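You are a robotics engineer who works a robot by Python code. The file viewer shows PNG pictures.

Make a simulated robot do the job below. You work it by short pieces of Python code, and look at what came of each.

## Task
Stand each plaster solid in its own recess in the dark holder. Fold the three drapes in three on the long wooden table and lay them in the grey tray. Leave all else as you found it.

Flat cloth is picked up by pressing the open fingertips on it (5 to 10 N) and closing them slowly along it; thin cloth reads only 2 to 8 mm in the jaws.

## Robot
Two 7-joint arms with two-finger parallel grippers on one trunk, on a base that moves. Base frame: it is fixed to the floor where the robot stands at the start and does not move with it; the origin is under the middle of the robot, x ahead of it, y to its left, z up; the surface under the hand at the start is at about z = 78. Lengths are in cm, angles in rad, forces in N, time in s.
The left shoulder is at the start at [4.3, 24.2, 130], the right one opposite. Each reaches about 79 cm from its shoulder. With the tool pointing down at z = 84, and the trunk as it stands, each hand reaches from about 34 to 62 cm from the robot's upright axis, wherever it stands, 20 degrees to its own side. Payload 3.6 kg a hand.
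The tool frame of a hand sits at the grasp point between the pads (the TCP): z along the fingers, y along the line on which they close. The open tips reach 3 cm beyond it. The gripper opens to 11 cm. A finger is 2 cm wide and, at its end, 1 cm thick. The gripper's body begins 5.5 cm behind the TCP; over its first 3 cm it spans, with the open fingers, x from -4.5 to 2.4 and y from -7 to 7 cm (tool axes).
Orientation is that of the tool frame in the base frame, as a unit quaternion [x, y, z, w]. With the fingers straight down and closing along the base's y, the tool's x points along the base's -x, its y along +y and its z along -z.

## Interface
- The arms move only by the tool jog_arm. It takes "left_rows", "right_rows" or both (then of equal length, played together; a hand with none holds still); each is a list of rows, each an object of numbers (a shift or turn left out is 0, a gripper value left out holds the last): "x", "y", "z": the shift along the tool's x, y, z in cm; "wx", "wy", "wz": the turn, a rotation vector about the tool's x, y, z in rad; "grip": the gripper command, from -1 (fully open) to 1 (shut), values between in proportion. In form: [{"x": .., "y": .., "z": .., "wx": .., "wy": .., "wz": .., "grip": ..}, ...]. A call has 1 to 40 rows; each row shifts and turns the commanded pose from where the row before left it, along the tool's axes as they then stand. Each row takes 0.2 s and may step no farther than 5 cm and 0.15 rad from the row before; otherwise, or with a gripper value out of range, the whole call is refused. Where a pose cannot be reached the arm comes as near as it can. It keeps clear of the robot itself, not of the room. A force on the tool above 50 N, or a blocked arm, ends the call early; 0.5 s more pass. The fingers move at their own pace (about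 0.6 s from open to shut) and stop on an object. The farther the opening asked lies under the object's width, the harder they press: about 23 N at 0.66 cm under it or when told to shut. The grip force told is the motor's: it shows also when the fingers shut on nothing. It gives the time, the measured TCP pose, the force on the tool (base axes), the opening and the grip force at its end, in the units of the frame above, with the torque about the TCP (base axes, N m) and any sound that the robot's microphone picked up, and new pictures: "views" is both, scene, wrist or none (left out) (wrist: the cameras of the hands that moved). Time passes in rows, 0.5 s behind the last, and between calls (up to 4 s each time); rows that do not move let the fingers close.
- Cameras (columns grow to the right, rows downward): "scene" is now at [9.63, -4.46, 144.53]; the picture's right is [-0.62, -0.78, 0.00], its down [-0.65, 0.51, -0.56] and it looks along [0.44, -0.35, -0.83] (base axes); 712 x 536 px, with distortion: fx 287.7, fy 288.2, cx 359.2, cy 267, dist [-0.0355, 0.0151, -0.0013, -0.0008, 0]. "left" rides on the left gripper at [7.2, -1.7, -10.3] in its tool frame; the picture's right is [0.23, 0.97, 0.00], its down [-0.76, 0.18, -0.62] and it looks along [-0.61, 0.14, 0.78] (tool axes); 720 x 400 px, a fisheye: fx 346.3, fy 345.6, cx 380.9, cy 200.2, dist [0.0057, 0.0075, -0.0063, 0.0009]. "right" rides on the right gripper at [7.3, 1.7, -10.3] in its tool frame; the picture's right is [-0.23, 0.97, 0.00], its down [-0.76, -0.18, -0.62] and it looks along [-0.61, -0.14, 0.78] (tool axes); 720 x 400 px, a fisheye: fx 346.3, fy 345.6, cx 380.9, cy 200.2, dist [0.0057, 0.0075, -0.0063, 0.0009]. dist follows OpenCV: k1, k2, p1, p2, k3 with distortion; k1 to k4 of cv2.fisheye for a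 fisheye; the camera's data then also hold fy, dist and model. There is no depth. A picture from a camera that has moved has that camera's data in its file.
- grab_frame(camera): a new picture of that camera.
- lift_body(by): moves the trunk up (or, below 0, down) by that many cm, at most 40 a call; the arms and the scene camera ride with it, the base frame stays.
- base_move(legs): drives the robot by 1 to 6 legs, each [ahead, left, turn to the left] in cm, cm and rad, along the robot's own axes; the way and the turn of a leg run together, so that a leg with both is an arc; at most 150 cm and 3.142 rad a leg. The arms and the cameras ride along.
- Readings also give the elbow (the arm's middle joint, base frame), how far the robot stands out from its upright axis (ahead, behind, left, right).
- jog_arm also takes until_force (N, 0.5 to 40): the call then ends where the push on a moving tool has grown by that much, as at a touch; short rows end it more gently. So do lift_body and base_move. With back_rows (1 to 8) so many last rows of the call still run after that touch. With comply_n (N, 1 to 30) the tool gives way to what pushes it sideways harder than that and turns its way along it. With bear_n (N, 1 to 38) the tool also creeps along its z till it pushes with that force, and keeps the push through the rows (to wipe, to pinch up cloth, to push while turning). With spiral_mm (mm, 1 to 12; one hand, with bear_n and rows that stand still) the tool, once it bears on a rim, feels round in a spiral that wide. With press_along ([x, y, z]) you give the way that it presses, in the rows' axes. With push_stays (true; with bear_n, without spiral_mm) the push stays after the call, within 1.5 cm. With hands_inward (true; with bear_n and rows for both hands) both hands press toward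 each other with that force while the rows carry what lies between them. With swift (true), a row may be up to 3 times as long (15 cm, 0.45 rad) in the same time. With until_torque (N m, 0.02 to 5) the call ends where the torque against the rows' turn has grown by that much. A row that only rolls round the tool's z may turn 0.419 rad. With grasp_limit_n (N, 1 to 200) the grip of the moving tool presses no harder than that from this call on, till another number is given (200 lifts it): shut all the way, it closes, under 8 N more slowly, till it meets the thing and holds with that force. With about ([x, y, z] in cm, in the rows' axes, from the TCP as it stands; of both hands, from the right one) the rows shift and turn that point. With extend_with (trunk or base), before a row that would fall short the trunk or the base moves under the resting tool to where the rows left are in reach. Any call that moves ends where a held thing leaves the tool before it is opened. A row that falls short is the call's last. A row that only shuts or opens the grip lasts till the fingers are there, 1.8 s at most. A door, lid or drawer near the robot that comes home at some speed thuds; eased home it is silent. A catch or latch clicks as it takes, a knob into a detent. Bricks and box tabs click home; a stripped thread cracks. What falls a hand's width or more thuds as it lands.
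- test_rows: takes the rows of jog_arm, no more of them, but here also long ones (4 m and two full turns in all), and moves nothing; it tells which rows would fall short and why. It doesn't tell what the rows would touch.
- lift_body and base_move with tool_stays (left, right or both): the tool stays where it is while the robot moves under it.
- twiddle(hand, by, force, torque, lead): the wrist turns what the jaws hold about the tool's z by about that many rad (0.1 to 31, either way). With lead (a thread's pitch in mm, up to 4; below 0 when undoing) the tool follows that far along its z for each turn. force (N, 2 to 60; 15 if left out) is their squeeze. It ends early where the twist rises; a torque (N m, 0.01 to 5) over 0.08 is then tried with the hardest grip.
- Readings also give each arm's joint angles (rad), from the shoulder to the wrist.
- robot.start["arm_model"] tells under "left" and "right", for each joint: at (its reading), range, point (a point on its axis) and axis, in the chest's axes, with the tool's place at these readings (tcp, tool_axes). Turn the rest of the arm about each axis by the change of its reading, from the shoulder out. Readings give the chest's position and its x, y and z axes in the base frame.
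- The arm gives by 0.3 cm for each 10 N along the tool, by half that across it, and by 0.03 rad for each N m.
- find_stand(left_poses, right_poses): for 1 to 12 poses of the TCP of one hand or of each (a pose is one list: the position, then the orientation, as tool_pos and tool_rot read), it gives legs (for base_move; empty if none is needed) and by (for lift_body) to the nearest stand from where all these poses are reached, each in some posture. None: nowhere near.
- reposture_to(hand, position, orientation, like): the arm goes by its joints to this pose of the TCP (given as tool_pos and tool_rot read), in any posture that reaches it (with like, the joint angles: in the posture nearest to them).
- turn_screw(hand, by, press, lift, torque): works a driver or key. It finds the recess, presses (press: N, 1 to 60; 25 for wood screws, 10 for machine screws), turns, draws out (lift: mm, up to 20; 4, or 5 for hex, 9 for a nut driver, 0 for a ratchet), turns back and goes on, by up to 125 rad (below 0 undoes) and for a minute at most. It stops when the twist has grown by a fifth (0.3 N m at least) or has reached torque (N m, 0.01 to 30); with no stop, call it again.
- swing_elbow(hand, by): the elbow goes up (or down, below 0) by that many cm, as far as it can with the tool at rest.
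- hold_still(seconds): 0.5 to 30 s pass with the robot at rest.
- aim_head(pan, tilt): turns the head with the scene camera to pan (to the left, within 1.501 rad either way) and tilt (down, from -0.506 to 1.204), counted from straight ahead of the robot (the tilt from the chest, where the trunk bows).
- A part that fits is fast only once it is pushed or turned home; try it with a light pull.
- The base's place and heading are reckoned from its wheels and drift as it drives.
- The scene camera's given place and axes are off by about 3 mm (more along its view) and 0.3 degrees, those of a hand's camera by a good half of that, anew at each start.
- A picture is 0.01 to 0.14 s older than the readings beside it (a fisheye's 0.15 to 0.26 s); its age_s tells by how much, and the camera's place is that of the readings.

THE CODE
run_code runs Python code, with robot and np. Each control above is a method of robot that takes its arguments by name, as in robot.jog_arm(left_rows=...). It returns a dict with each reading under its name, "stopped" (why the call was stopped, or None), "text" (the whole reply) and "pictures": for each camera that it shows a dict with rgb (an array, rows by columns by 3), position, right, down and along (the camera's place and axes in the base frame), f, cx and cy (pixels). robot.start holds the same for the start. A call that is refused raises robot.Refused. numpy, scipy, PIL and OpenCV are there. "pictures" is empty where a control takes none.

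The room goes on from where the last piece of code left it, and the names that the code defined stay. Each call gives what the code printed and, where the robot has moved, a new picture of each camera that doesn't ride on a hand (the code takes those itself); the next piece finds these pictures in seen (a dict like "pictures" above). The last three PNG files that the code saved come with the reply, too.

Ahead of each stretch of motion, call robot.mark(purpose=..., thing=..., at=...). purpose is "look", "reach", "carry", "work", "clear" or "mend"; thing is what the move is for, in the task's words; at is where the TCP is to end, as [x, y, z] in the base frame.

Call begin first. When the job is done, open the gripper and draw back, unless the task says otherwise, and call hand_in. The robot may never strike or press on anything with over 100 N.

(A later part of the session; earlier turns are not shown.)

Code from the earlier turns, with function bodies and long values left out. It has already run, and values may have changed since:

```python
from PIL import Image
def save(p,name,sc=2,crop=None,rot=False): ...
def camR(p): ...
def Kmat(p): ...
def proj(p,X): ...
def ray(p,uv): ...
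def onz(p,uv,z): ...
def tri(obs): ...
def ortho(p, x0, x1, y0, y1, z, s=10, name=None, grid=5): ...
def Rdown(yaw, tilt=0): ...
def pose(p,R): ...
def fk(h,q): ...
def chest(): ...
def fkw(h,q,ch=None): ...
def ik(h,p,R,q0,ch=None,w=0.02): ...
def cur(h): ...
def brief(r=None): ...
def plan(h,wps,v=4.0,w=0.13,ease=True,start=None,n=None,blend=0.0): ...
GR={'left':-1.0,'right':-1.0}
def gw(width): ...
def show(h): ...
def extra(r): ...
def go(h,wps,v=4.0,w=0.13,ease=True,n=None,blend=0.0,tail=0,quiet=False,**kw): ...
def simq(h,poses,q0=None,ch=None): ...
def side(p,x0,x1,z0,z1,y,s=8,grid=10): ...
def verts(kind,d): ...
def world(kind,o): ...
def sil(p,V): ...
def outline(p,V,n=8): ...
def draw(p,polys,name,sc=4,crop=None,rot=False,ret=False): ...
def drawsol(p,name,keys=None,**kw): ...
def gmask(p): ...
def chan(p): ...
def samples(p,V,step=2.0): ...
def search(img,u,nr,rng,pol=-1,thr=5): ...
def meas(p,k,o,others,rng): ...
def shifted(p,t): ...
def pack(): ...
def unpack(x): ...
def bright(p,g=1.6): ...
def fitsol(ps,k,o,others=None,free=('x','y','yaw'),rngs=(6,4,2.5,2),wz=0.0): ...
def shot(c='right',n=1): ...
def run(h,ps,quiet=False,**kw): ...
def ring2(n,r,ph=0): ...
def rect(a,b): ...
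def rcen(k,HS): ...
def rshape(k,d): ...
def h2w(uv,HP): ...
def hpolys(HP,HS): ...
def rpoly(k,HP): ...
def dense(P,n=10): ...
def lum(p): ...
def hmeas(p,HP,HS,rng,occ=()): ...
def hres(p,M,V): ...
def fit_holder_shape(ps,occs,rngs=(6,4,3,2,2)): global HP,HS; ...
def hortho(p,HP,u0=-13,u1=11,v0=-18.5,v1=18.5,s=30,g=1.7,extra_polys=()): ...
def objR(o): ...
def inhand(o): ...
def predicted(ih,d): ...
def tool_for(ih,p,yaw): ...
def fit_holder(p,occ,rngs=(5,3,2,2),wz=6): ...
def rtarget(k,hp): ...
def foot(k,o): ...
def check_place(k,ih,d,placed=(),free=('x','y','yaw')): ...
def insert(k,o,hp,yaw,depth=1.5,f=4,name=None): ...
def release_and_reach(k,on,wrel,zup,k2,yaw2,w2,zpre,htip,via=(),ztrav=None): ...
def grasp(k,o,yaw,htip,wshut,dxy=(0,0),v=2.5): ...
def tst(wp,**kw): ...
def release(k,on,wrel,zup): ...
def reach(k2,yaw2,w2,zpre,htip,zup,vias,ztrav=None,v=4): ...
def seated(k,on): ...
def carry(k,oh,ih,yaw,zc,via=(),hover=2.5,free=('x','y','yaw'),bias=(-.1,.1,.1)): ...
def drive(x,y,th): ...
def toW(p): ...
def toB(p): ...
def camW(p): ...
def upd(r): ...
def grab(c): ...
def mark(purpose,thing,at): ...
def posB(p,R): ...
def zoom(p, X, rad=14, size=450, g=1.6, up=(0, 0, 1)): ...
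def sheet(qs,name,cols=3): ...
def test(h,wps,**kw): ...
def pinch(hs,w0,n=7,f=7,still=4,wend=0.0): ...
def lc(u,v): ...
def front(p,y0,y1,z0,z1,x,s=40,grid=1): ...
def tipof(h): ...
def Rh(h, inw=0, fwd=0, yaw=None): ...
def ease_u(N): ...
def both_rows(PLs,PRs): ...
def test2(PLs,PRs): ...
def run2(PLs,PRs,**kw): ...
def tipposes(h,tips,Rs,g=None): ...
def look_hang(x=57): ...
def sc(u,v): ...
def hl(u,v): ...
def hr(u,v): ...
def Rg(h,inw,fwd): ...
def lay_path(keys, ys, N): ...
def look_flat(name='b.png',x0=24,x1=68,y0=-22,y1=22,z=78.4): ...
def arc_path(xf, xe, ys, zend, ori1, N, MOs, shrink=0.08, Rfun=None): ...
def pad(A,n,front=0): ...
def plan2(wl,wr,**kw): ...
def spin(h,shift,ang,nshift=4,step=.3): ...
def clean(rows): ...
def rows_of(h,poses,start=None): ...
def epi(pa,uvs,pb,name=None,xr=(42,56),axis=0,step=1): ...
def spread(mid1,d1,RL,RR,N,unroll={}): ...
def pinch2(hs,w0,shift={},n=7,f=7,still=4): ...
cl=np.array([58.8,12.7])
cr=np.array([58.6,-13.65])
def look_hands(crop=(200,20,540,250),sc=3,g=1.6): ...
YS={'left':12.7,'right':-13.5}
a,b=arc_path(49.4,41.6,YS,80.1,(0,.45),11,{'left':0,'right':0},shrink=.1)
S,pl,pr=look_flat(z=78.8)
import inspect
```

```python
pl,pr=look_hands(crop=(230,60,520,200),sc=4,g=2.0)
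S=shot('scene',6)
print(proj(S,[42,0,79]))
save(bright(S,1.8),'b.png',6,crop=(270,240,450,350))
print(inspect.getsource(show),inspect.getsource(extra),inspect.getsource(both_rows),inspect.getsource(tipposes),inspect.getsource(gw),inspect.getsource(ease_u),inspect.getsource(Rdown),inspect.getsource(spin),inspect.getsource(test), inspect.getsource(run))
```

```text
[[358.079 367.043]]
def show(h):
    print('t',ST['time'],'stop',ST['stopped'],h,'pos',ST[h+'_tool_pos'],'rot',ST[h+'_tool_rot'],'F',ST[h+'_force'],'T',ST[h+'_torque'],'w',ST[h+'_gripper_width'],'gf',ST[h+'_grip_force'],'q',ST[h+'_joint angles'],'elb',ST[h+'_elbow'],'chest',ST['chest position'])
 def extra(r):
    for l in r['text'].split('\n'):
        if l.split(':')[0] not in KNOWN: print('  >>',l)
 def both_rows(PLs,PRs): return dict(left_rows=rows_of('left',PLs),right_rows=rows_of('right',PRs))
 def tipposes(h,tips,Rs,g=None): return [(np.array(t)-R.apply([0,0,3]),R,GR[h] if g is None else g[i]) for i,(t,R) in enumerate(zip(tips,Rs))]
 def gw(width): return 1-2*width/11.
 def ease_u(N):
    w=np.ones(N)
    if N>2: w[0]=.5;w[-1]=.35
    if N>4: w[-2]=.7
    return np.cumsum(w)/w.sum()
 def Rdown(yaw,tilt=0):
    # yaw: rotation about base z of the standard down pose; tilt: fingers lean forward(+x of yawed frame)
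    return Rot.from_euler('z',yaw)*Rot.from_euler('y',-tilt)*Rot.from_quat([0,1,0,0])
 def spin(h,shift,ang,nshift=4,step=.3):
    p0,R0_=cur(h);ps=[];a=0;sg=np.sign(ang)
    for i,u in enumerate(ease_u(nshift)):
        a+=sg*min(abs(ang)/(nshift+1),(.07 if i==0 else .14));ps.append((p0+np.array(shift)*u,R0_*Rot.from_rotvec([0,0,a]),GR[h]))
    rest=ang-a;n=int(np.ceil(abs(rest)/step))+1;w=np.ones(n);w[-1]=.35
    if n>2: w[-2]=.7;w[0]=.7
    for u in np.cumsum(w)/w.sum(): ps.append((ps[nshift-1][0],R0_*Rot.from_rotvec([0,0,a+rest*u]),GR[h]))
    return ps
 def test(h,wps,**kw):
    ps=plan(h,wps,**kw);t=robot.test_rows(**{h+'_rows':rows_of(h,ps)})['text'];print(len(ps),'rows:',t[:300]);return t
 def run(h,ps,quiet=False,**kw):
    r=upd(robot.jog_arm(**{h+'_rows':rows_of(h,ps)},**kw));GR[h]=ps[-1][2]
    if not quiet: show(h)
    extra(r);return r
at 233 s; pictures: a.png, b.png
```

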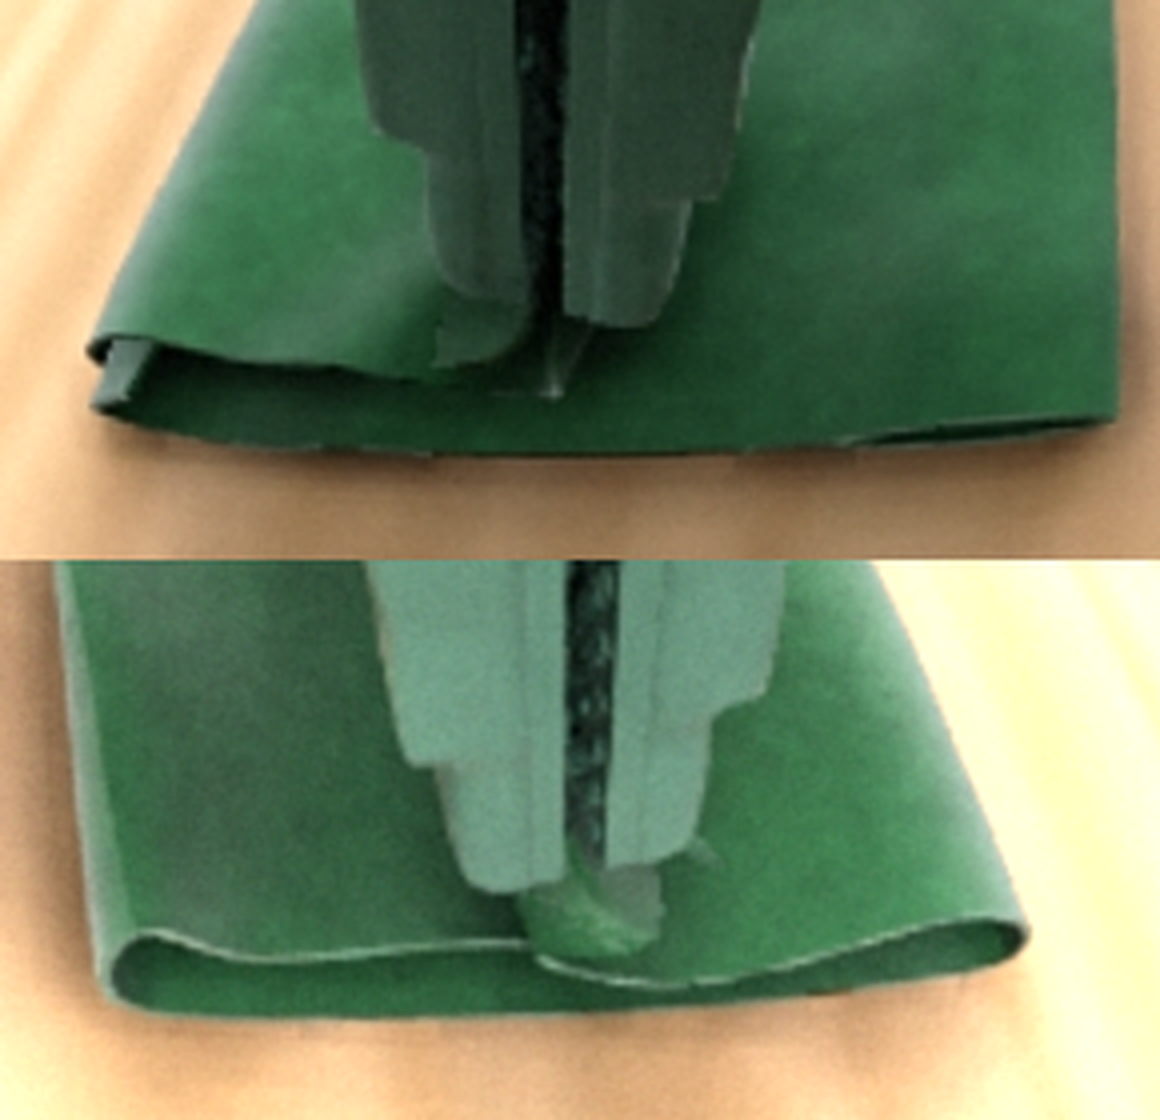

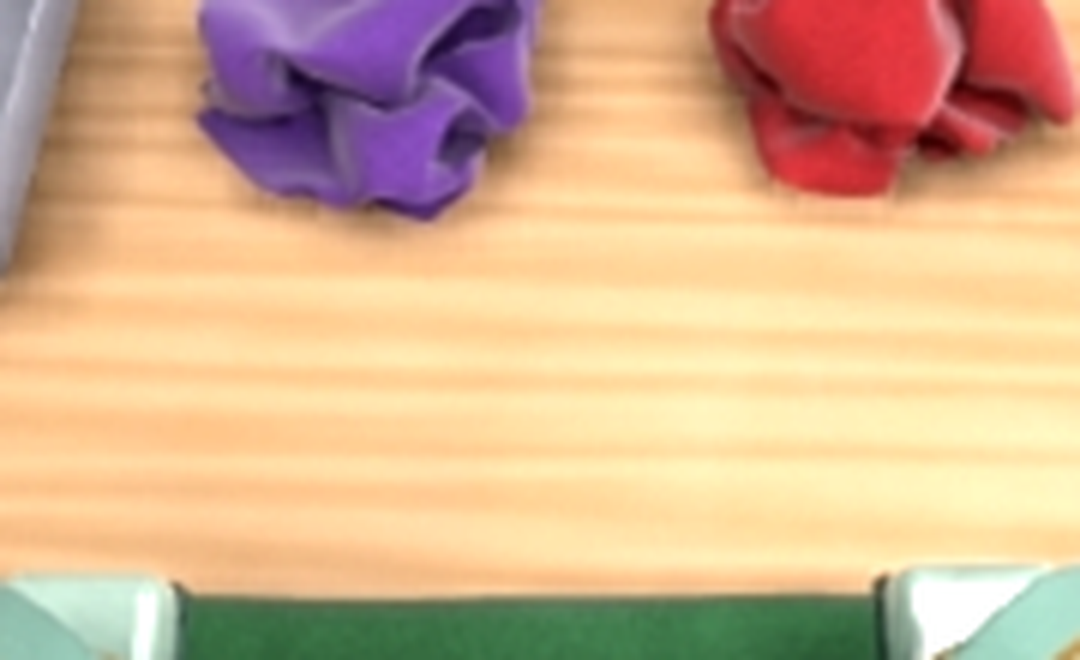

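```python
save(bright(S,2.2),'b.png',6,crop=(270,320,450,420))
```

```text
at 233 s; pictures: b.png
```

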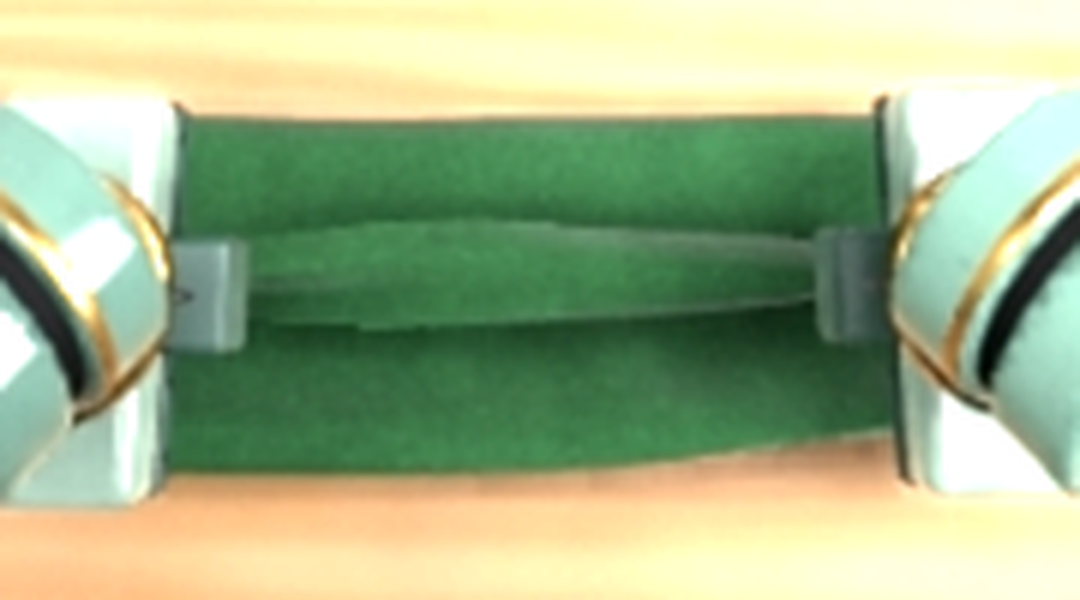

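```python
out={}
for h in('left','right'):
    t0=tipof(h);R0_=cur(h)[1]
    dx=[0,-.4,-1.3,-2.4,-3.6,-4.7,-5.5,-5.8,-5.6,-5.0,-4.6]
    dz=[0,0,0,0,0,.1,.6,2.0,4.0,6.0,7.0]
    ws=[1.0,1.4,1.6,1.8,2,2.2,2.5,3,3.5,4,4]
    fw=np.linspace(.45,.2,len(dx))
    out[h]=tipposes(h,[t0+[a,0,b] for a,b in zip(dx,dz)],[Rh(h,0,f) for f in fw],[gw(w) for w in ws])
print(out['left'][-1][0])
if test2(out['left'],out['right']):
    mark('clear','green drape',out['left'][-1][0]);run2(out['left'],out['right'])
    look_flat()
```

```text
[36.288 12.729 89.754]
11 rows: every row is in reach
t 235.7 stop None left pos [36.28, 12.74, 89.72] rot [0.7037, 0.7031, 0.0747, 0.0693] F [-0.28, -0.14, -1.0] T [0.03, -0.05, 0.0] w 4.06 gf 0.1 q [1.504, 0.642, -1.894, 2.238, 1.459, -1.632, 0.627] elb [32.33, 40.51, 116.29] chest [4.4, -0.23, 122.24]
t 235.7 stop None right pos [36.34, -13.66, 89.8] rot [-0.704, 0.7035, -0.0687, 0.0686] F [-0.13, -0.52, -0.4] T [0.05, -0.03, 0.0] w 4.06 gf 0.1 q [1.592, 0.641, -1.983, 2.241, 1.449, -1.531, 0.611] elb [32.77, -40.83, 118.29] chest [4.4, -0.23, 122.24]
  >> left joints allow a turn about the tool's z of: [3.665, -2.269]
  >> right joints allow a turn about the tool's z of: [2.269, -3.665]
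at 236 s; pictures: scene, b.png, c.png
```

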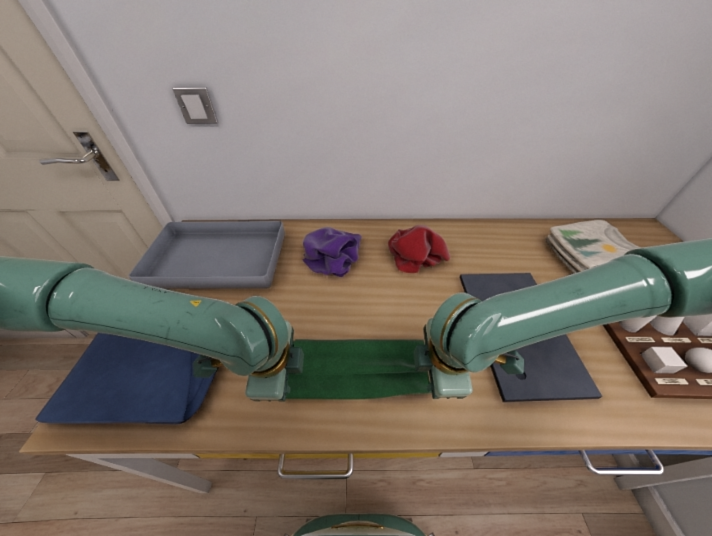

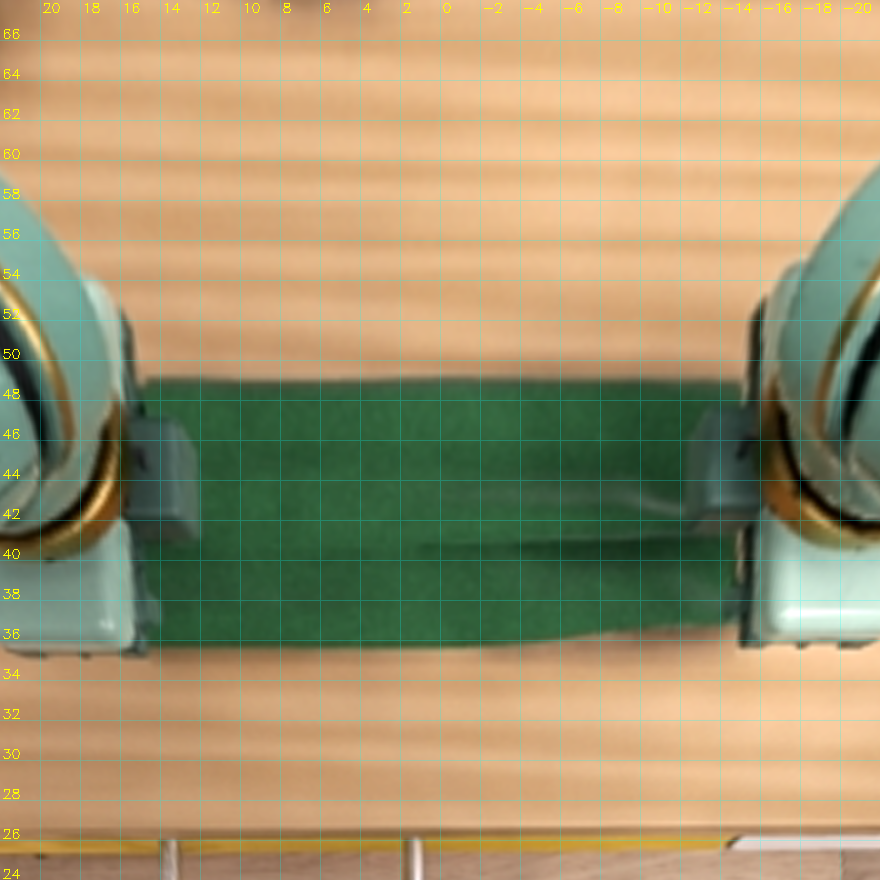

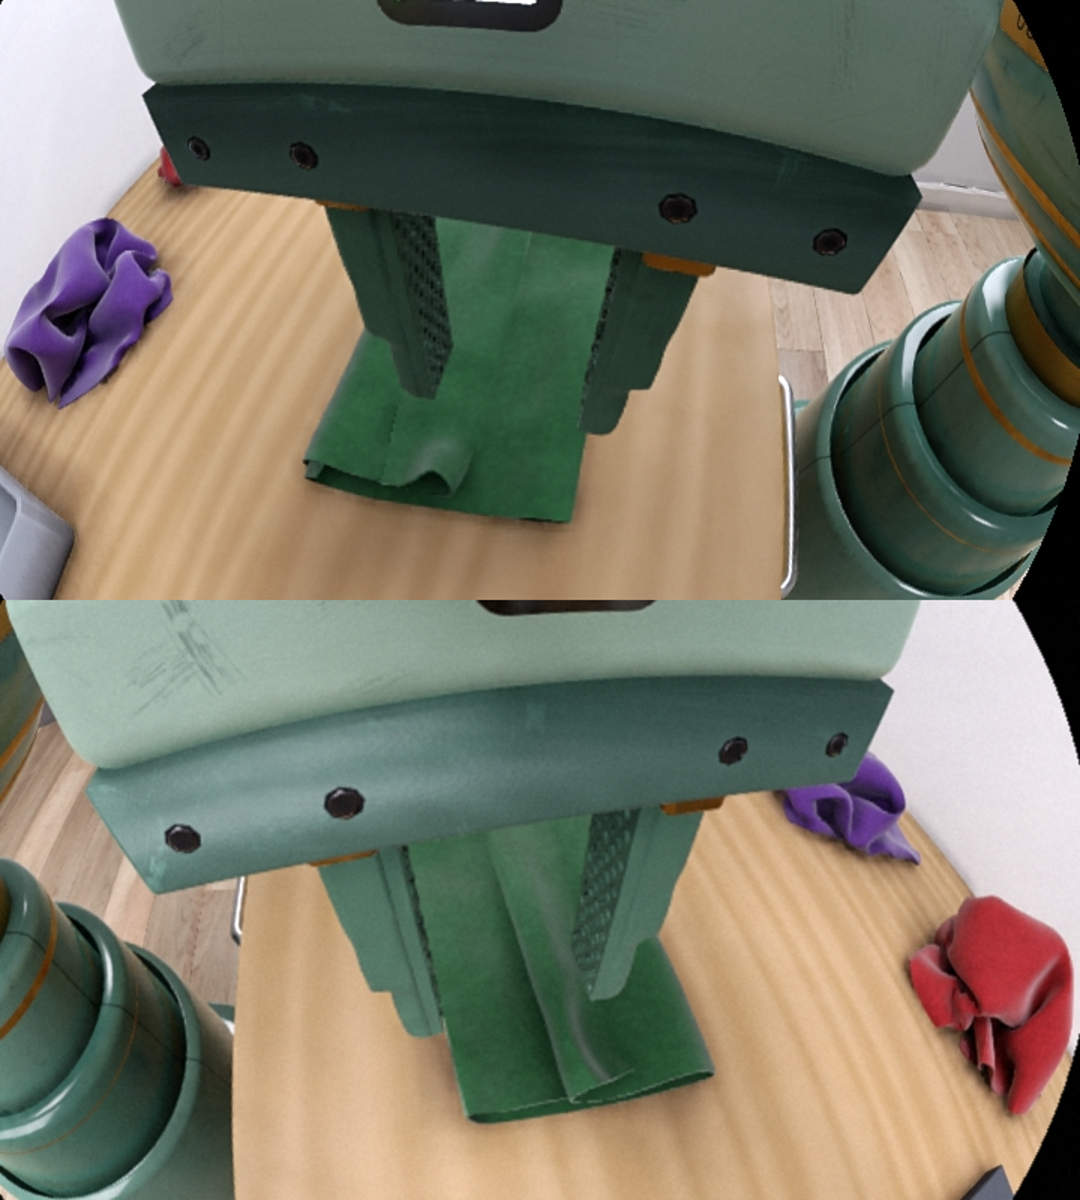

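```python
S=shot('scene',8);pl=shot('left',5);pr=shot('right',5)
ortho(bright(pl,2.0),32,52,2,18,79.0,s=50,name='a.png',grid=2)
ortho(bright(pr,1.8),32,52,-18,-2,79.0,s=50,name='b.png',grid=2)
a=np.vstack([bright(pl,2.0)['rgb'][30:170,320:540][::-1,::-1],bright(pr,1.8)['rgb'][30:170,220:440][::-1,::-1]])
Image.fromarray(a).resize((1100,1400),Image.LANCZOS).save('c.png')
```

```text
at 236 s; pictures: a.png, b.png, c.png
```

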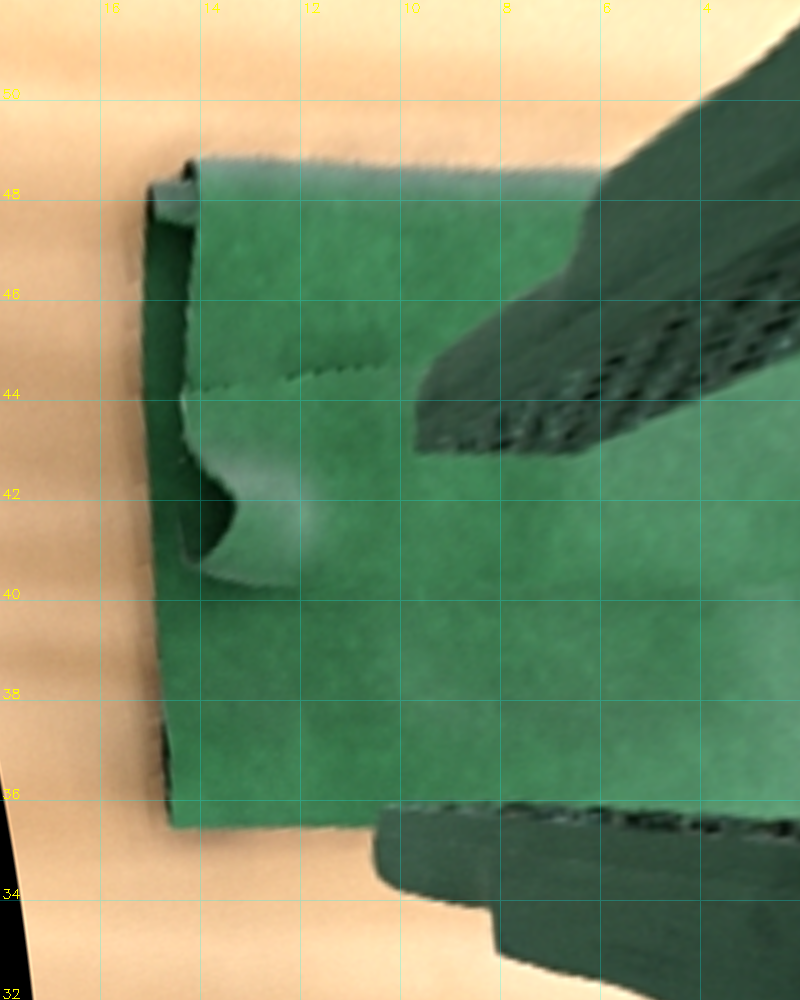

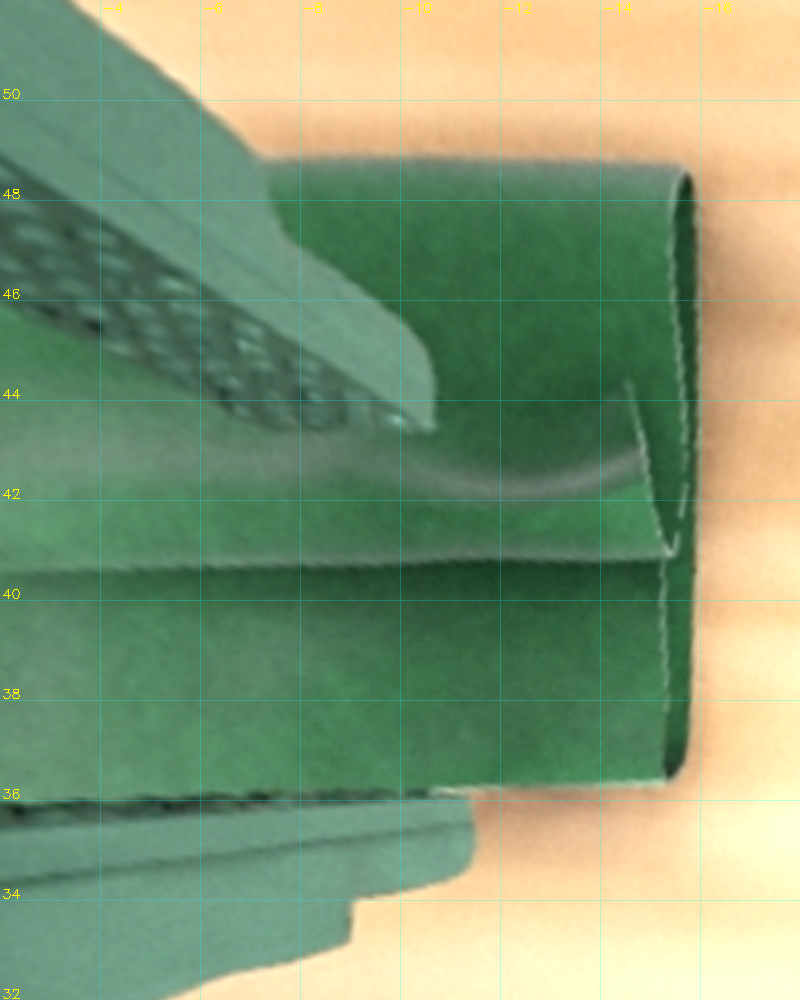

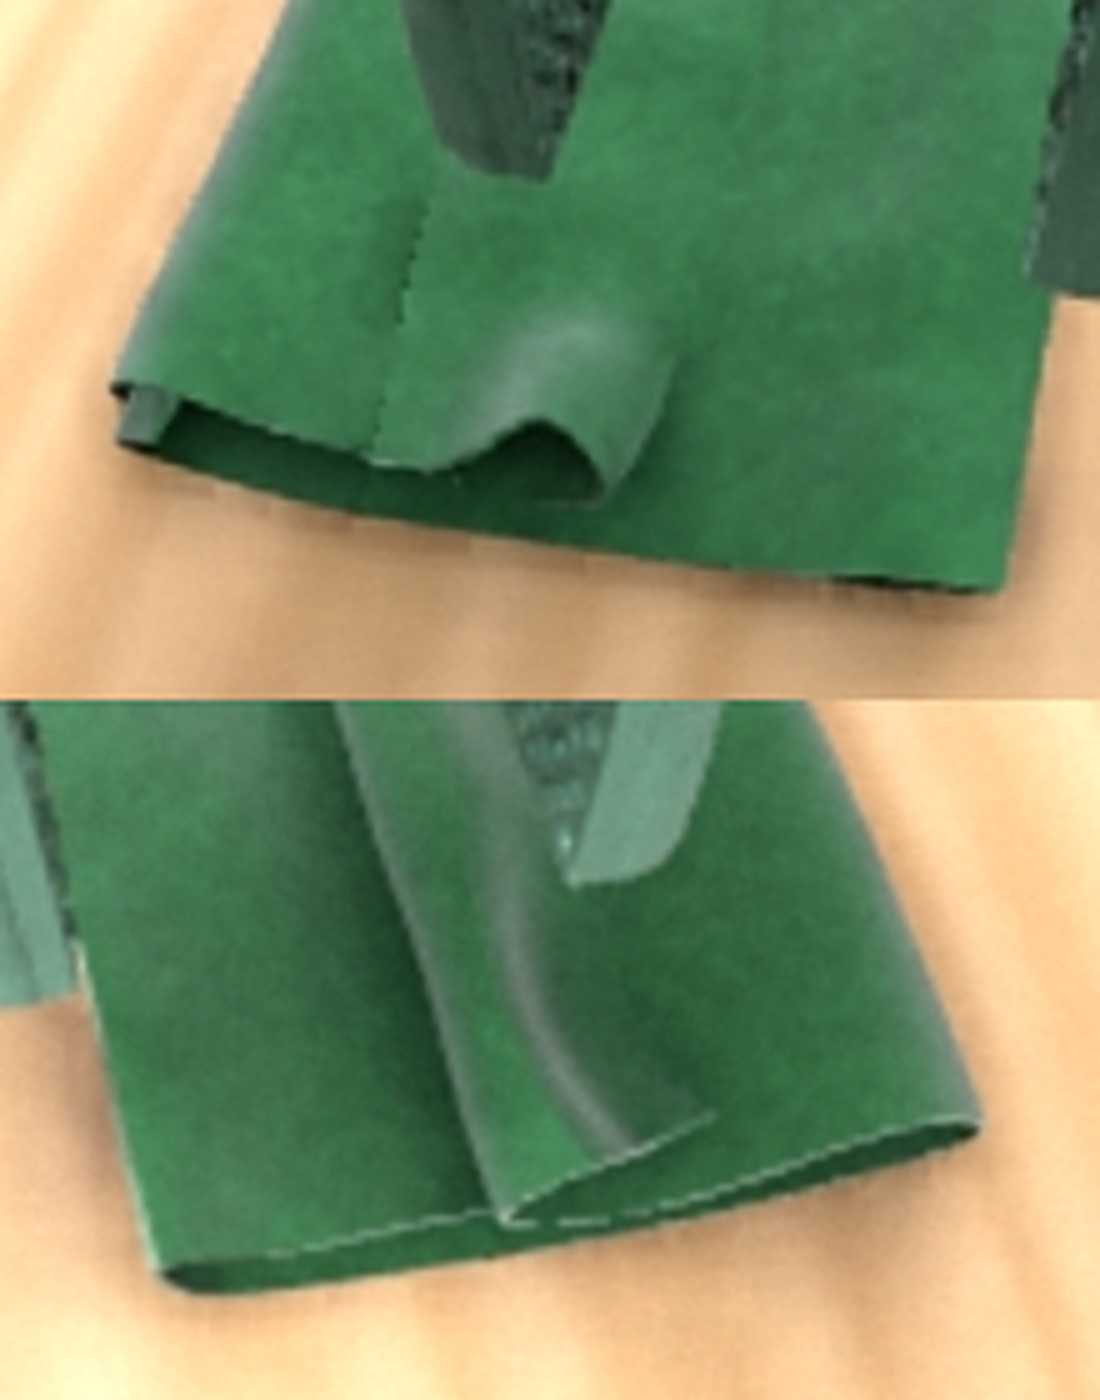

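```python
pl0,pr0=pl,pr
PL,PR=plan2([([42,13.0,87.0],Rh('left',0,0),gw(3.6))],[([42.5,-13.8,87.5],Rh('right',0,0),gw(4.5))],v=3)
if test2(PL,PR):
    mark('mend','green drape',PL[-1][0]);run2(PL,PR)
pl=shot('left',5);pr=shot('right',5)
a=np.vstack([bright(pl,2.0)['rgb'][30:170,270:490][::-1,::-1],bright(pr,1.8)['rgb'][30:170,270:490][::-1,::-1]])
Image.fromarray(a).resize((1100,1400),Image.LANCZOS).save('c.png')
```

```text
4 rows: every row is in reach
t 236.9 stop None left pos [42.02, 12.99, 87.02] rot [0.7081, 0.7061, 0.0, 0.0] F [-0.04, 0.3, -0.1] T [-0.05, 0.0, -0.01] w 3.74 gf 0.2 q [1.47, 0.586, -1.824, 1.861, 1.717, -1.513, 0.209] elb [33.04, 38.87, 115.41] chest [4.41, -0.22, 122.25]
t 236.9 stop None right pos [42.56, -13.75, 87.53] rot [-0.7081, 0.7062, -0.0011, -0.0009] F [0.34, -0.26, 0.1] T [0.01, 0.04, 0.0] w 4.34 gf 0.0 q [1.559, 0.576, -1.916, 1.854, 1.745, -1.429, 0.178] elb [33.64, -39.0, 117.5] chest [4.41, -0.22, 122.25]
  >> left joints allow a turn about the tool's z of: [3.142, -2.793]
  >> right joints allow a turn about the tool's z of: [2.793, -3.142]
at 237 s; pictures: scene, c.png
```

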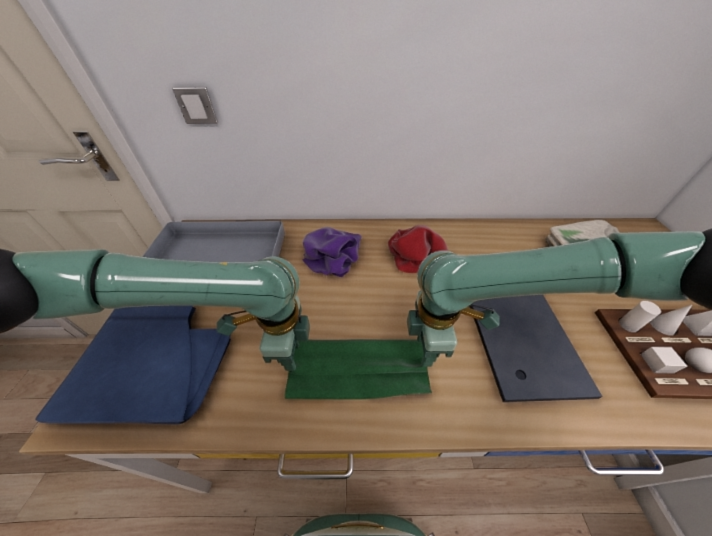

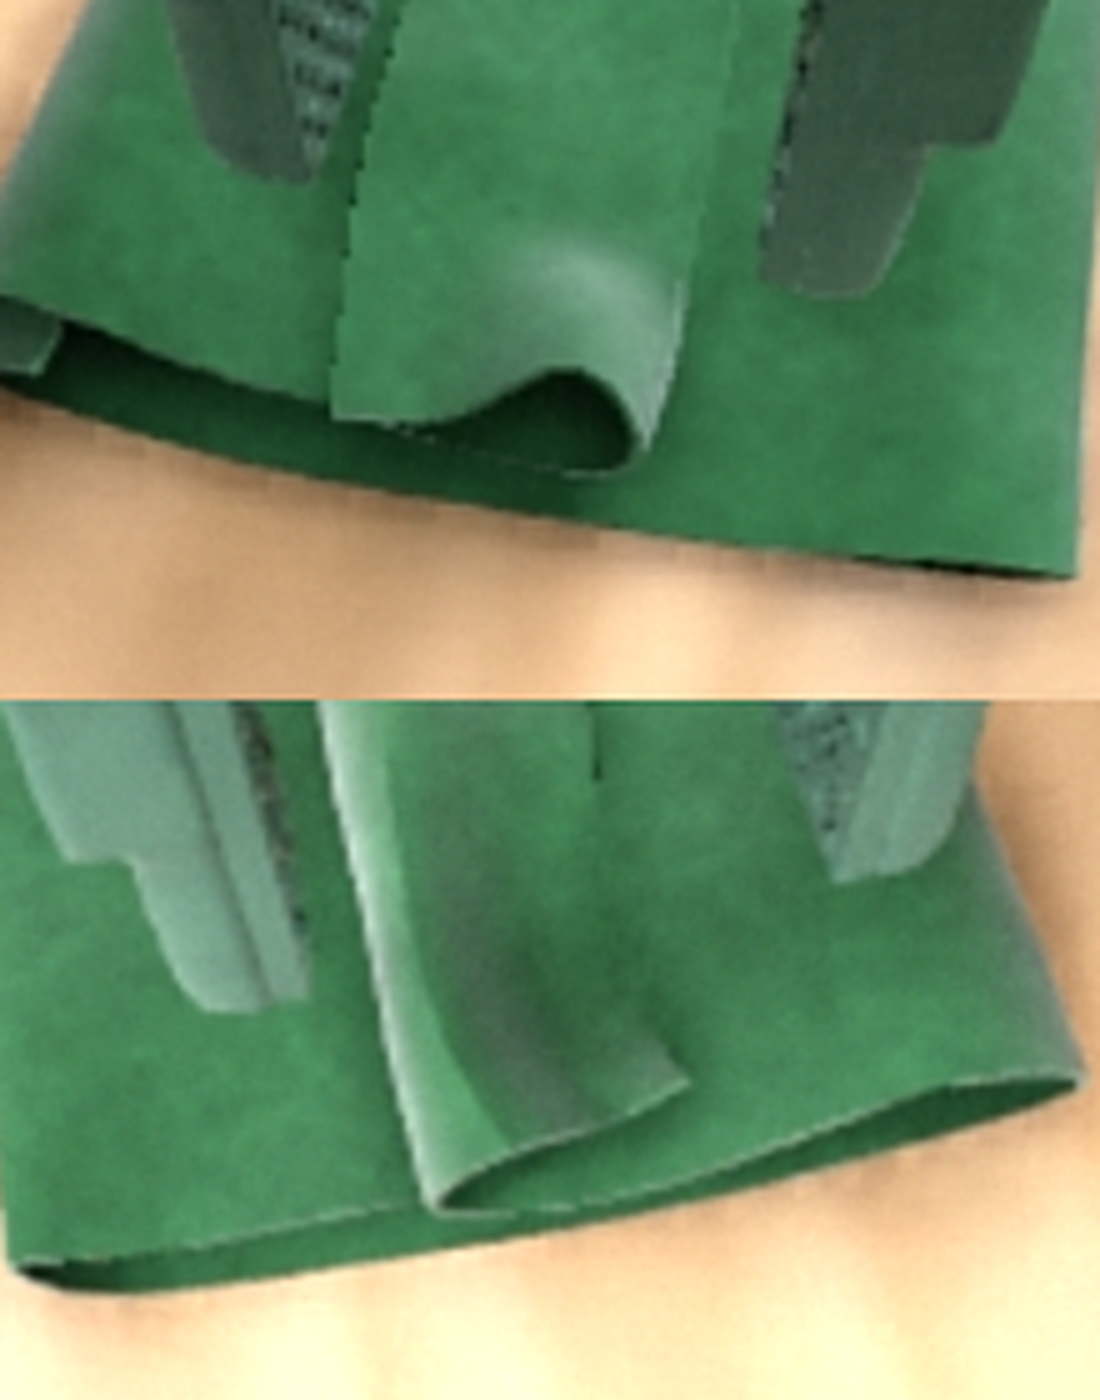

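```python
def cr(u,v,x1,y1=170,s=5): return (x1-0.5-u/s,y1-0.5-v/s)
def T2(p0,p1,a,b,x0,x1,off=0):
    X,e=tri([(p0,cr(a[0],a[1]-off,x0)),(p1,cr(b[0],b[1]-off,x1))]);print(np.round(X,2),e);return X
print('left corner');T2(pl0,pl,(372,460),(334,416),540,490)
print('left bump');T2(pl0,pl,(542,418),(570,371),540,490)
print('left fold');T2(pl0,pl,(606,495),(640,455),540,490)
print('left near fold');T2(pl0,pl,(1000,592),(1076,576),540,490)
print('right corner');T2(pr0,pr,(714,1113),(688,1083),440,490,700)
print('right fold');T2(pr0,pr,(503,1218),(436,1207),440,490,700)
print('right far fold');T2(pr0,pr,(980,1128),(1080,1080),440,490,700)
print('right near fold');T2(pr0,pr,(160,1272),(15,1270),440,490,700)
S=shot('scene',8);save(bright(S,2.2),'b.png',6,crop=(270,320,450,420))
```

```text
left corner
[44.01 14.45 79.2 ] [array([ 0.1, -0.7]), array([-0.1,  0.8])]
left bump
[41.57 13.52 79.7 ] [array([ 0. , -0.5]), array([-0.1,  0.5])]
left fold
[40.64 14.18 79.17] [array([0. , 0.3]), array([-0. , -0.4])]
left near fold
[35.54 14.48 78.51] [array([ 0. , -0.1]), array([-0. ,  0.1])]
right corner
[ 43.99 -14.74  79.7 ] [array([0.1, 0.1]), array([-0.1, -0.1])]
right fold
[ 40.98 -15.31  78.87] [array([0.1, 0.5]), array([-0.1, -0.6])]
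right far fold
[ 48.72 -15.65  78.79] [array([0.1, 0.2]), array([-0.1, -0.3])]
right near fold
[ 36.3  -15.45  79.62] [array([0.1, 0.7]), array([-0.1, -0.8])]
at 237 s; pictures: b.png
```

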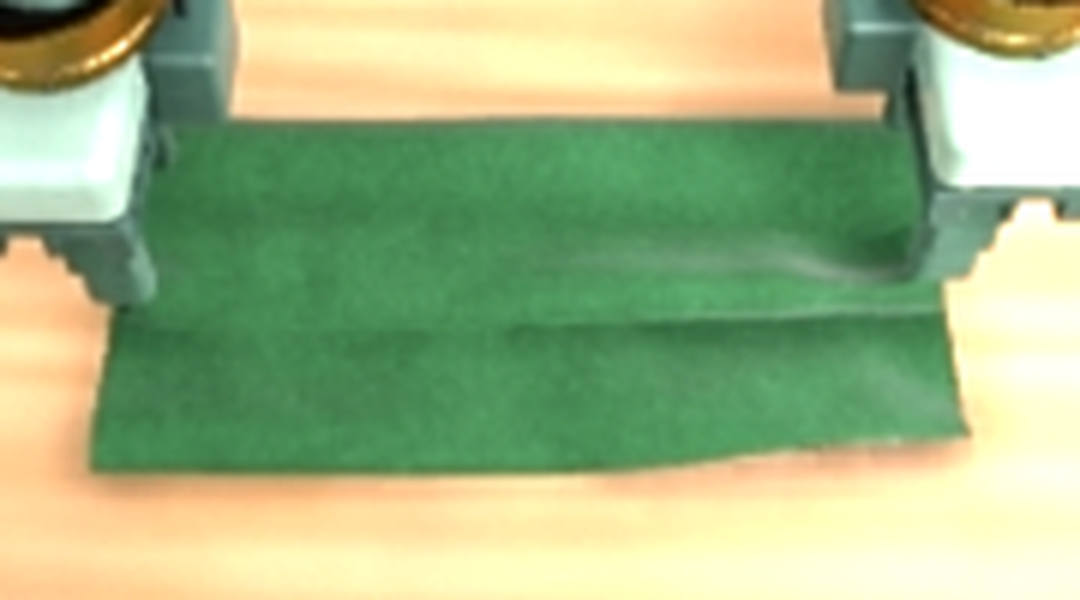

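```python
PL,PR=plan2([([45.0,12.8,84.2],Rh('left',0,-.03),gw(2.0)),([45.0,12.8,82.2],None,None)],[([44.8,-13.4,84.2],Rh('right',0,-.03),gw(2.0)),([44.8,-13.4,82.2],None,None)],v=1.8,blend=.5)
if test2(PL,PR):
    mark('mend','green drape',PL[-1][0]);run2(PL,PR)
def spreadfingers(w0,w1,n,f=5,still=3,dtilt=0.0):
    kw={}
    for h in('left','right'):
        R=cur(h)[1];s=R.inv().apply([-(w1-w0)/2,0,0])/n;w=R.inv().apply([0,-dtilt,0])/n
        kw[h+'_rows']=[{'grip':gw(w0)}]*still+[{'x':float(s[0]),'y':float(s[1]),'wx':float(w[0]),'wy':float(w[1]),'grip':gw(w0+(w1-w0)*(i+1)/n)} for i in range(n)]
    r=upd(robot.jog_arm(bear_n=f,**kw))
    for h in('left','right'): GR[h]=gw(w1);show(h)
    extra(r)
spreadfingers(2.0,4.5,4,dtilt=.012)
pl=shot('left',5);pr=shot('right',5)
a=np.vstack([bright(pl,2.0)['rgb'][50:190,250:500][::-1,::-1],bright(pr,1.8)['rgb'][50:190,250:500][::-1,::-1]])
Image.fromarray(a).resize((1125,1260),Image.LANCZOS).save('c.png')
S=shot('scene',8);save(bright(S,2.2),'b.png',6,crop=(270,320,450,420))
```

```text
5 rows: every row is in reach
t 238.5 stop None left pos [45.01, 12.82, 82.24] rot [0.7041, 0.71, -0.0098, -0.0114] F [-0.36, -0.35, -0.4] T [0.05, -0.02, -0.01] w 2.05 gf 0.0 q [1.368, 0.504, -1.805, 1.613, 1.698, -1.443, 0.042] elb [33.34, 36.59, 112.41] chest [4.4, -0.22, 122.25]
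t 238.5 stop None right pos [44.73, -13.47, 82.17] rot [-0.7074, 0.7066, 0.0093, -0.0116] F [0.26, -0.47, -0.3] T [0.06, 0.04, -0.01] w 2.05 gf 0.1 q [1.436, 0.497, -1.906, 1.628, 1.714, -1.361, 0.031] elb [33.95, -36.86, 113.89] chest [4.4, -0.22, 122.25]
  >> left joints allow a turn about the tool's z of: [2.967, -2.967]
  >> right joints allow a turn about the tool's z of: [2.967, -2.967]
t 240.4 stop None left pos [43.81, 12.77, 81.8] rot [0.7061, 0.708, -0.0073, -0.0045] F [0.96, -0.38, 2.5] T [0.04, -0.11, 0.0] w 4.5 gf 0.2 q [1.354, 0.522, -1.815, 1.665, 1.649, -1.429, 0.079] elb [32.97, 37.05, 112.11] chest [4.39, -0.22, 122.25]
t 240.4 stop None right pos [43.54, -13.43, 81.68] rot [-0.7075, 0.7067, 0.0065, -0.0074] F [0.85, -0.29, 1.1] T [0.04, 0.03, 0.0] w 4.5 gf 0.0 q [1.424, 0.51, -1.916, 1.676, 1.665, -1.351, 0.077] elb [33.7, -37.18, 113.62] chest [4.39, -0.22, 122.25]
  >> left joints allow a turn about the tool's z of: [2.967, -2.967]
  >> right joints allow a turn about the tool's z of: [2.967, -2.967]
at 240 s; pictures: scene, c.png, b.png
```

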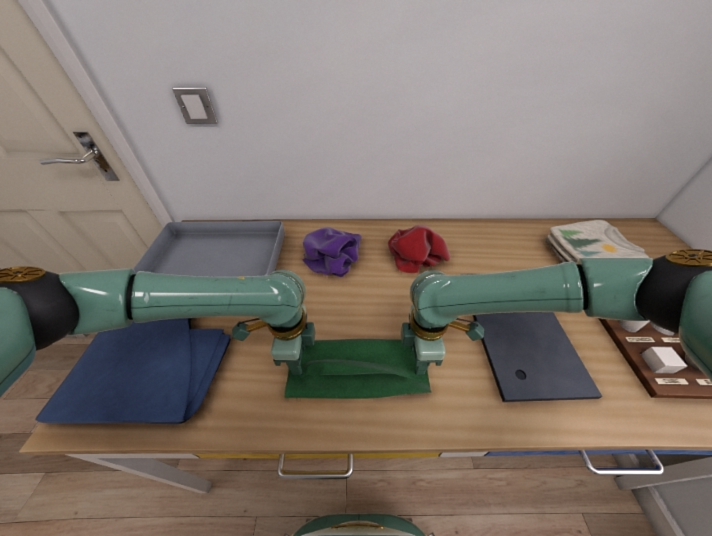

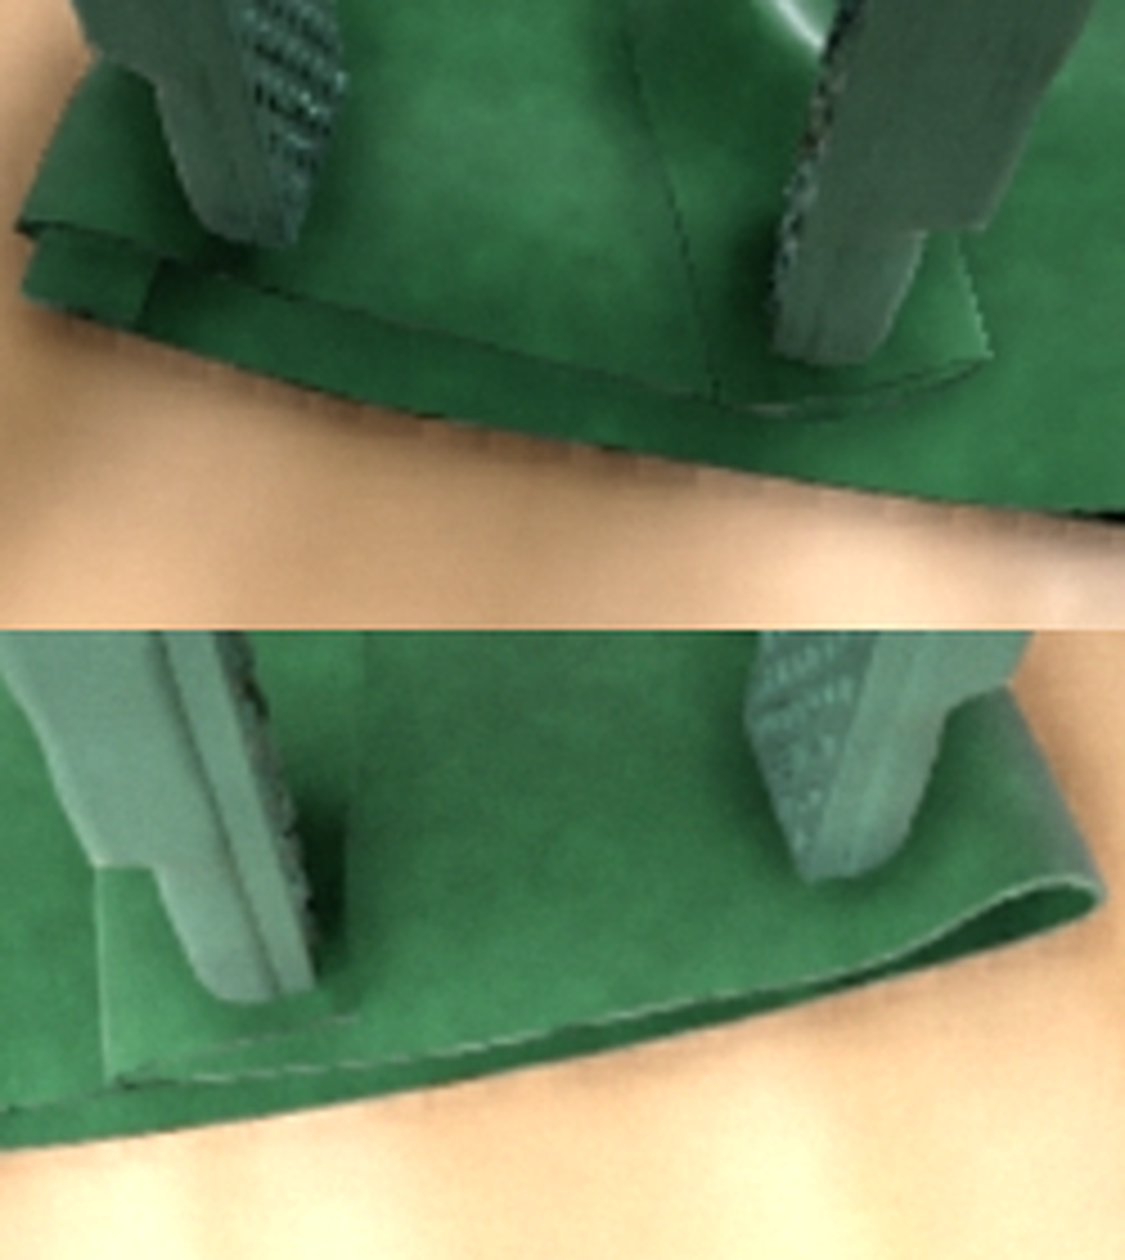

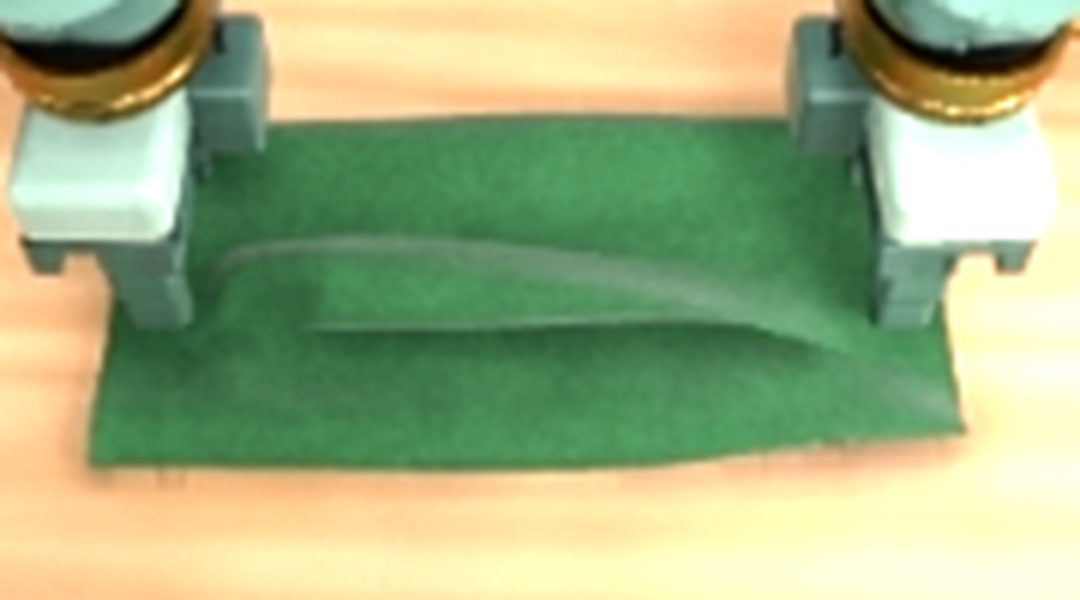

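```python
spreadfingers(4.5,9.0,6,f=3,still=0,dtilt=.006)
def look_low():
    pl=shot('left',5);pr=shot('right',5)
    a=np.vstack([bright(pl,2.0)['rgb'][30:210,190:570][::-1,::-1],bright(pr,1.8)['rgb'][30:210,190:570][::-1,::-1]])
    Image.fromarray(a).resize((1140,1080),Image.LANCZOS).save('c.png')
    S=shot('scene',8);save(bright(S,2.2),'b.png',6,crop=(270,320,450,420));return S,pl,pr
S,pl,pr=look_low()
```

```text
t 242.1 stop None left pos [41.5, 12.8, 81.75] rot [0.7067, 0.7075, -0.0021, -0.0019] F [0.94, -0.28, 2.4] T [0.04, -0.2, -0.01] w 9.0 gf 0.6 q [1.349, 0.55, -1.836, 1.765, 1.595, -1.435, 0.166] elb [32.45, 37.88, 112.0] chest [4.37, -0.21, 122.25]
t 242.1 stop None right pos [41.27, -13.4, 81.54] rot [-0.7075, 0.7067, 0.0008, -0.0031] F [0.78, -0.6, 1.2] T [0.05, -0.06, -0.01] w 9.02 gf 0.1 q [1.421, 0.536, -1.939, 1.772, 1.599, -1.351, 0.168] elb [33.3, -37.94, 113.52] chest [4.37, -0.21, 122.25]
  >> left joints allow a turn about the tool's z of: [3.142, -2.793]
  >> right joints allow a turn about the tool's z of: [2.793, -3.142]
at 242 s; pictures: scene, c.png, b.png
```

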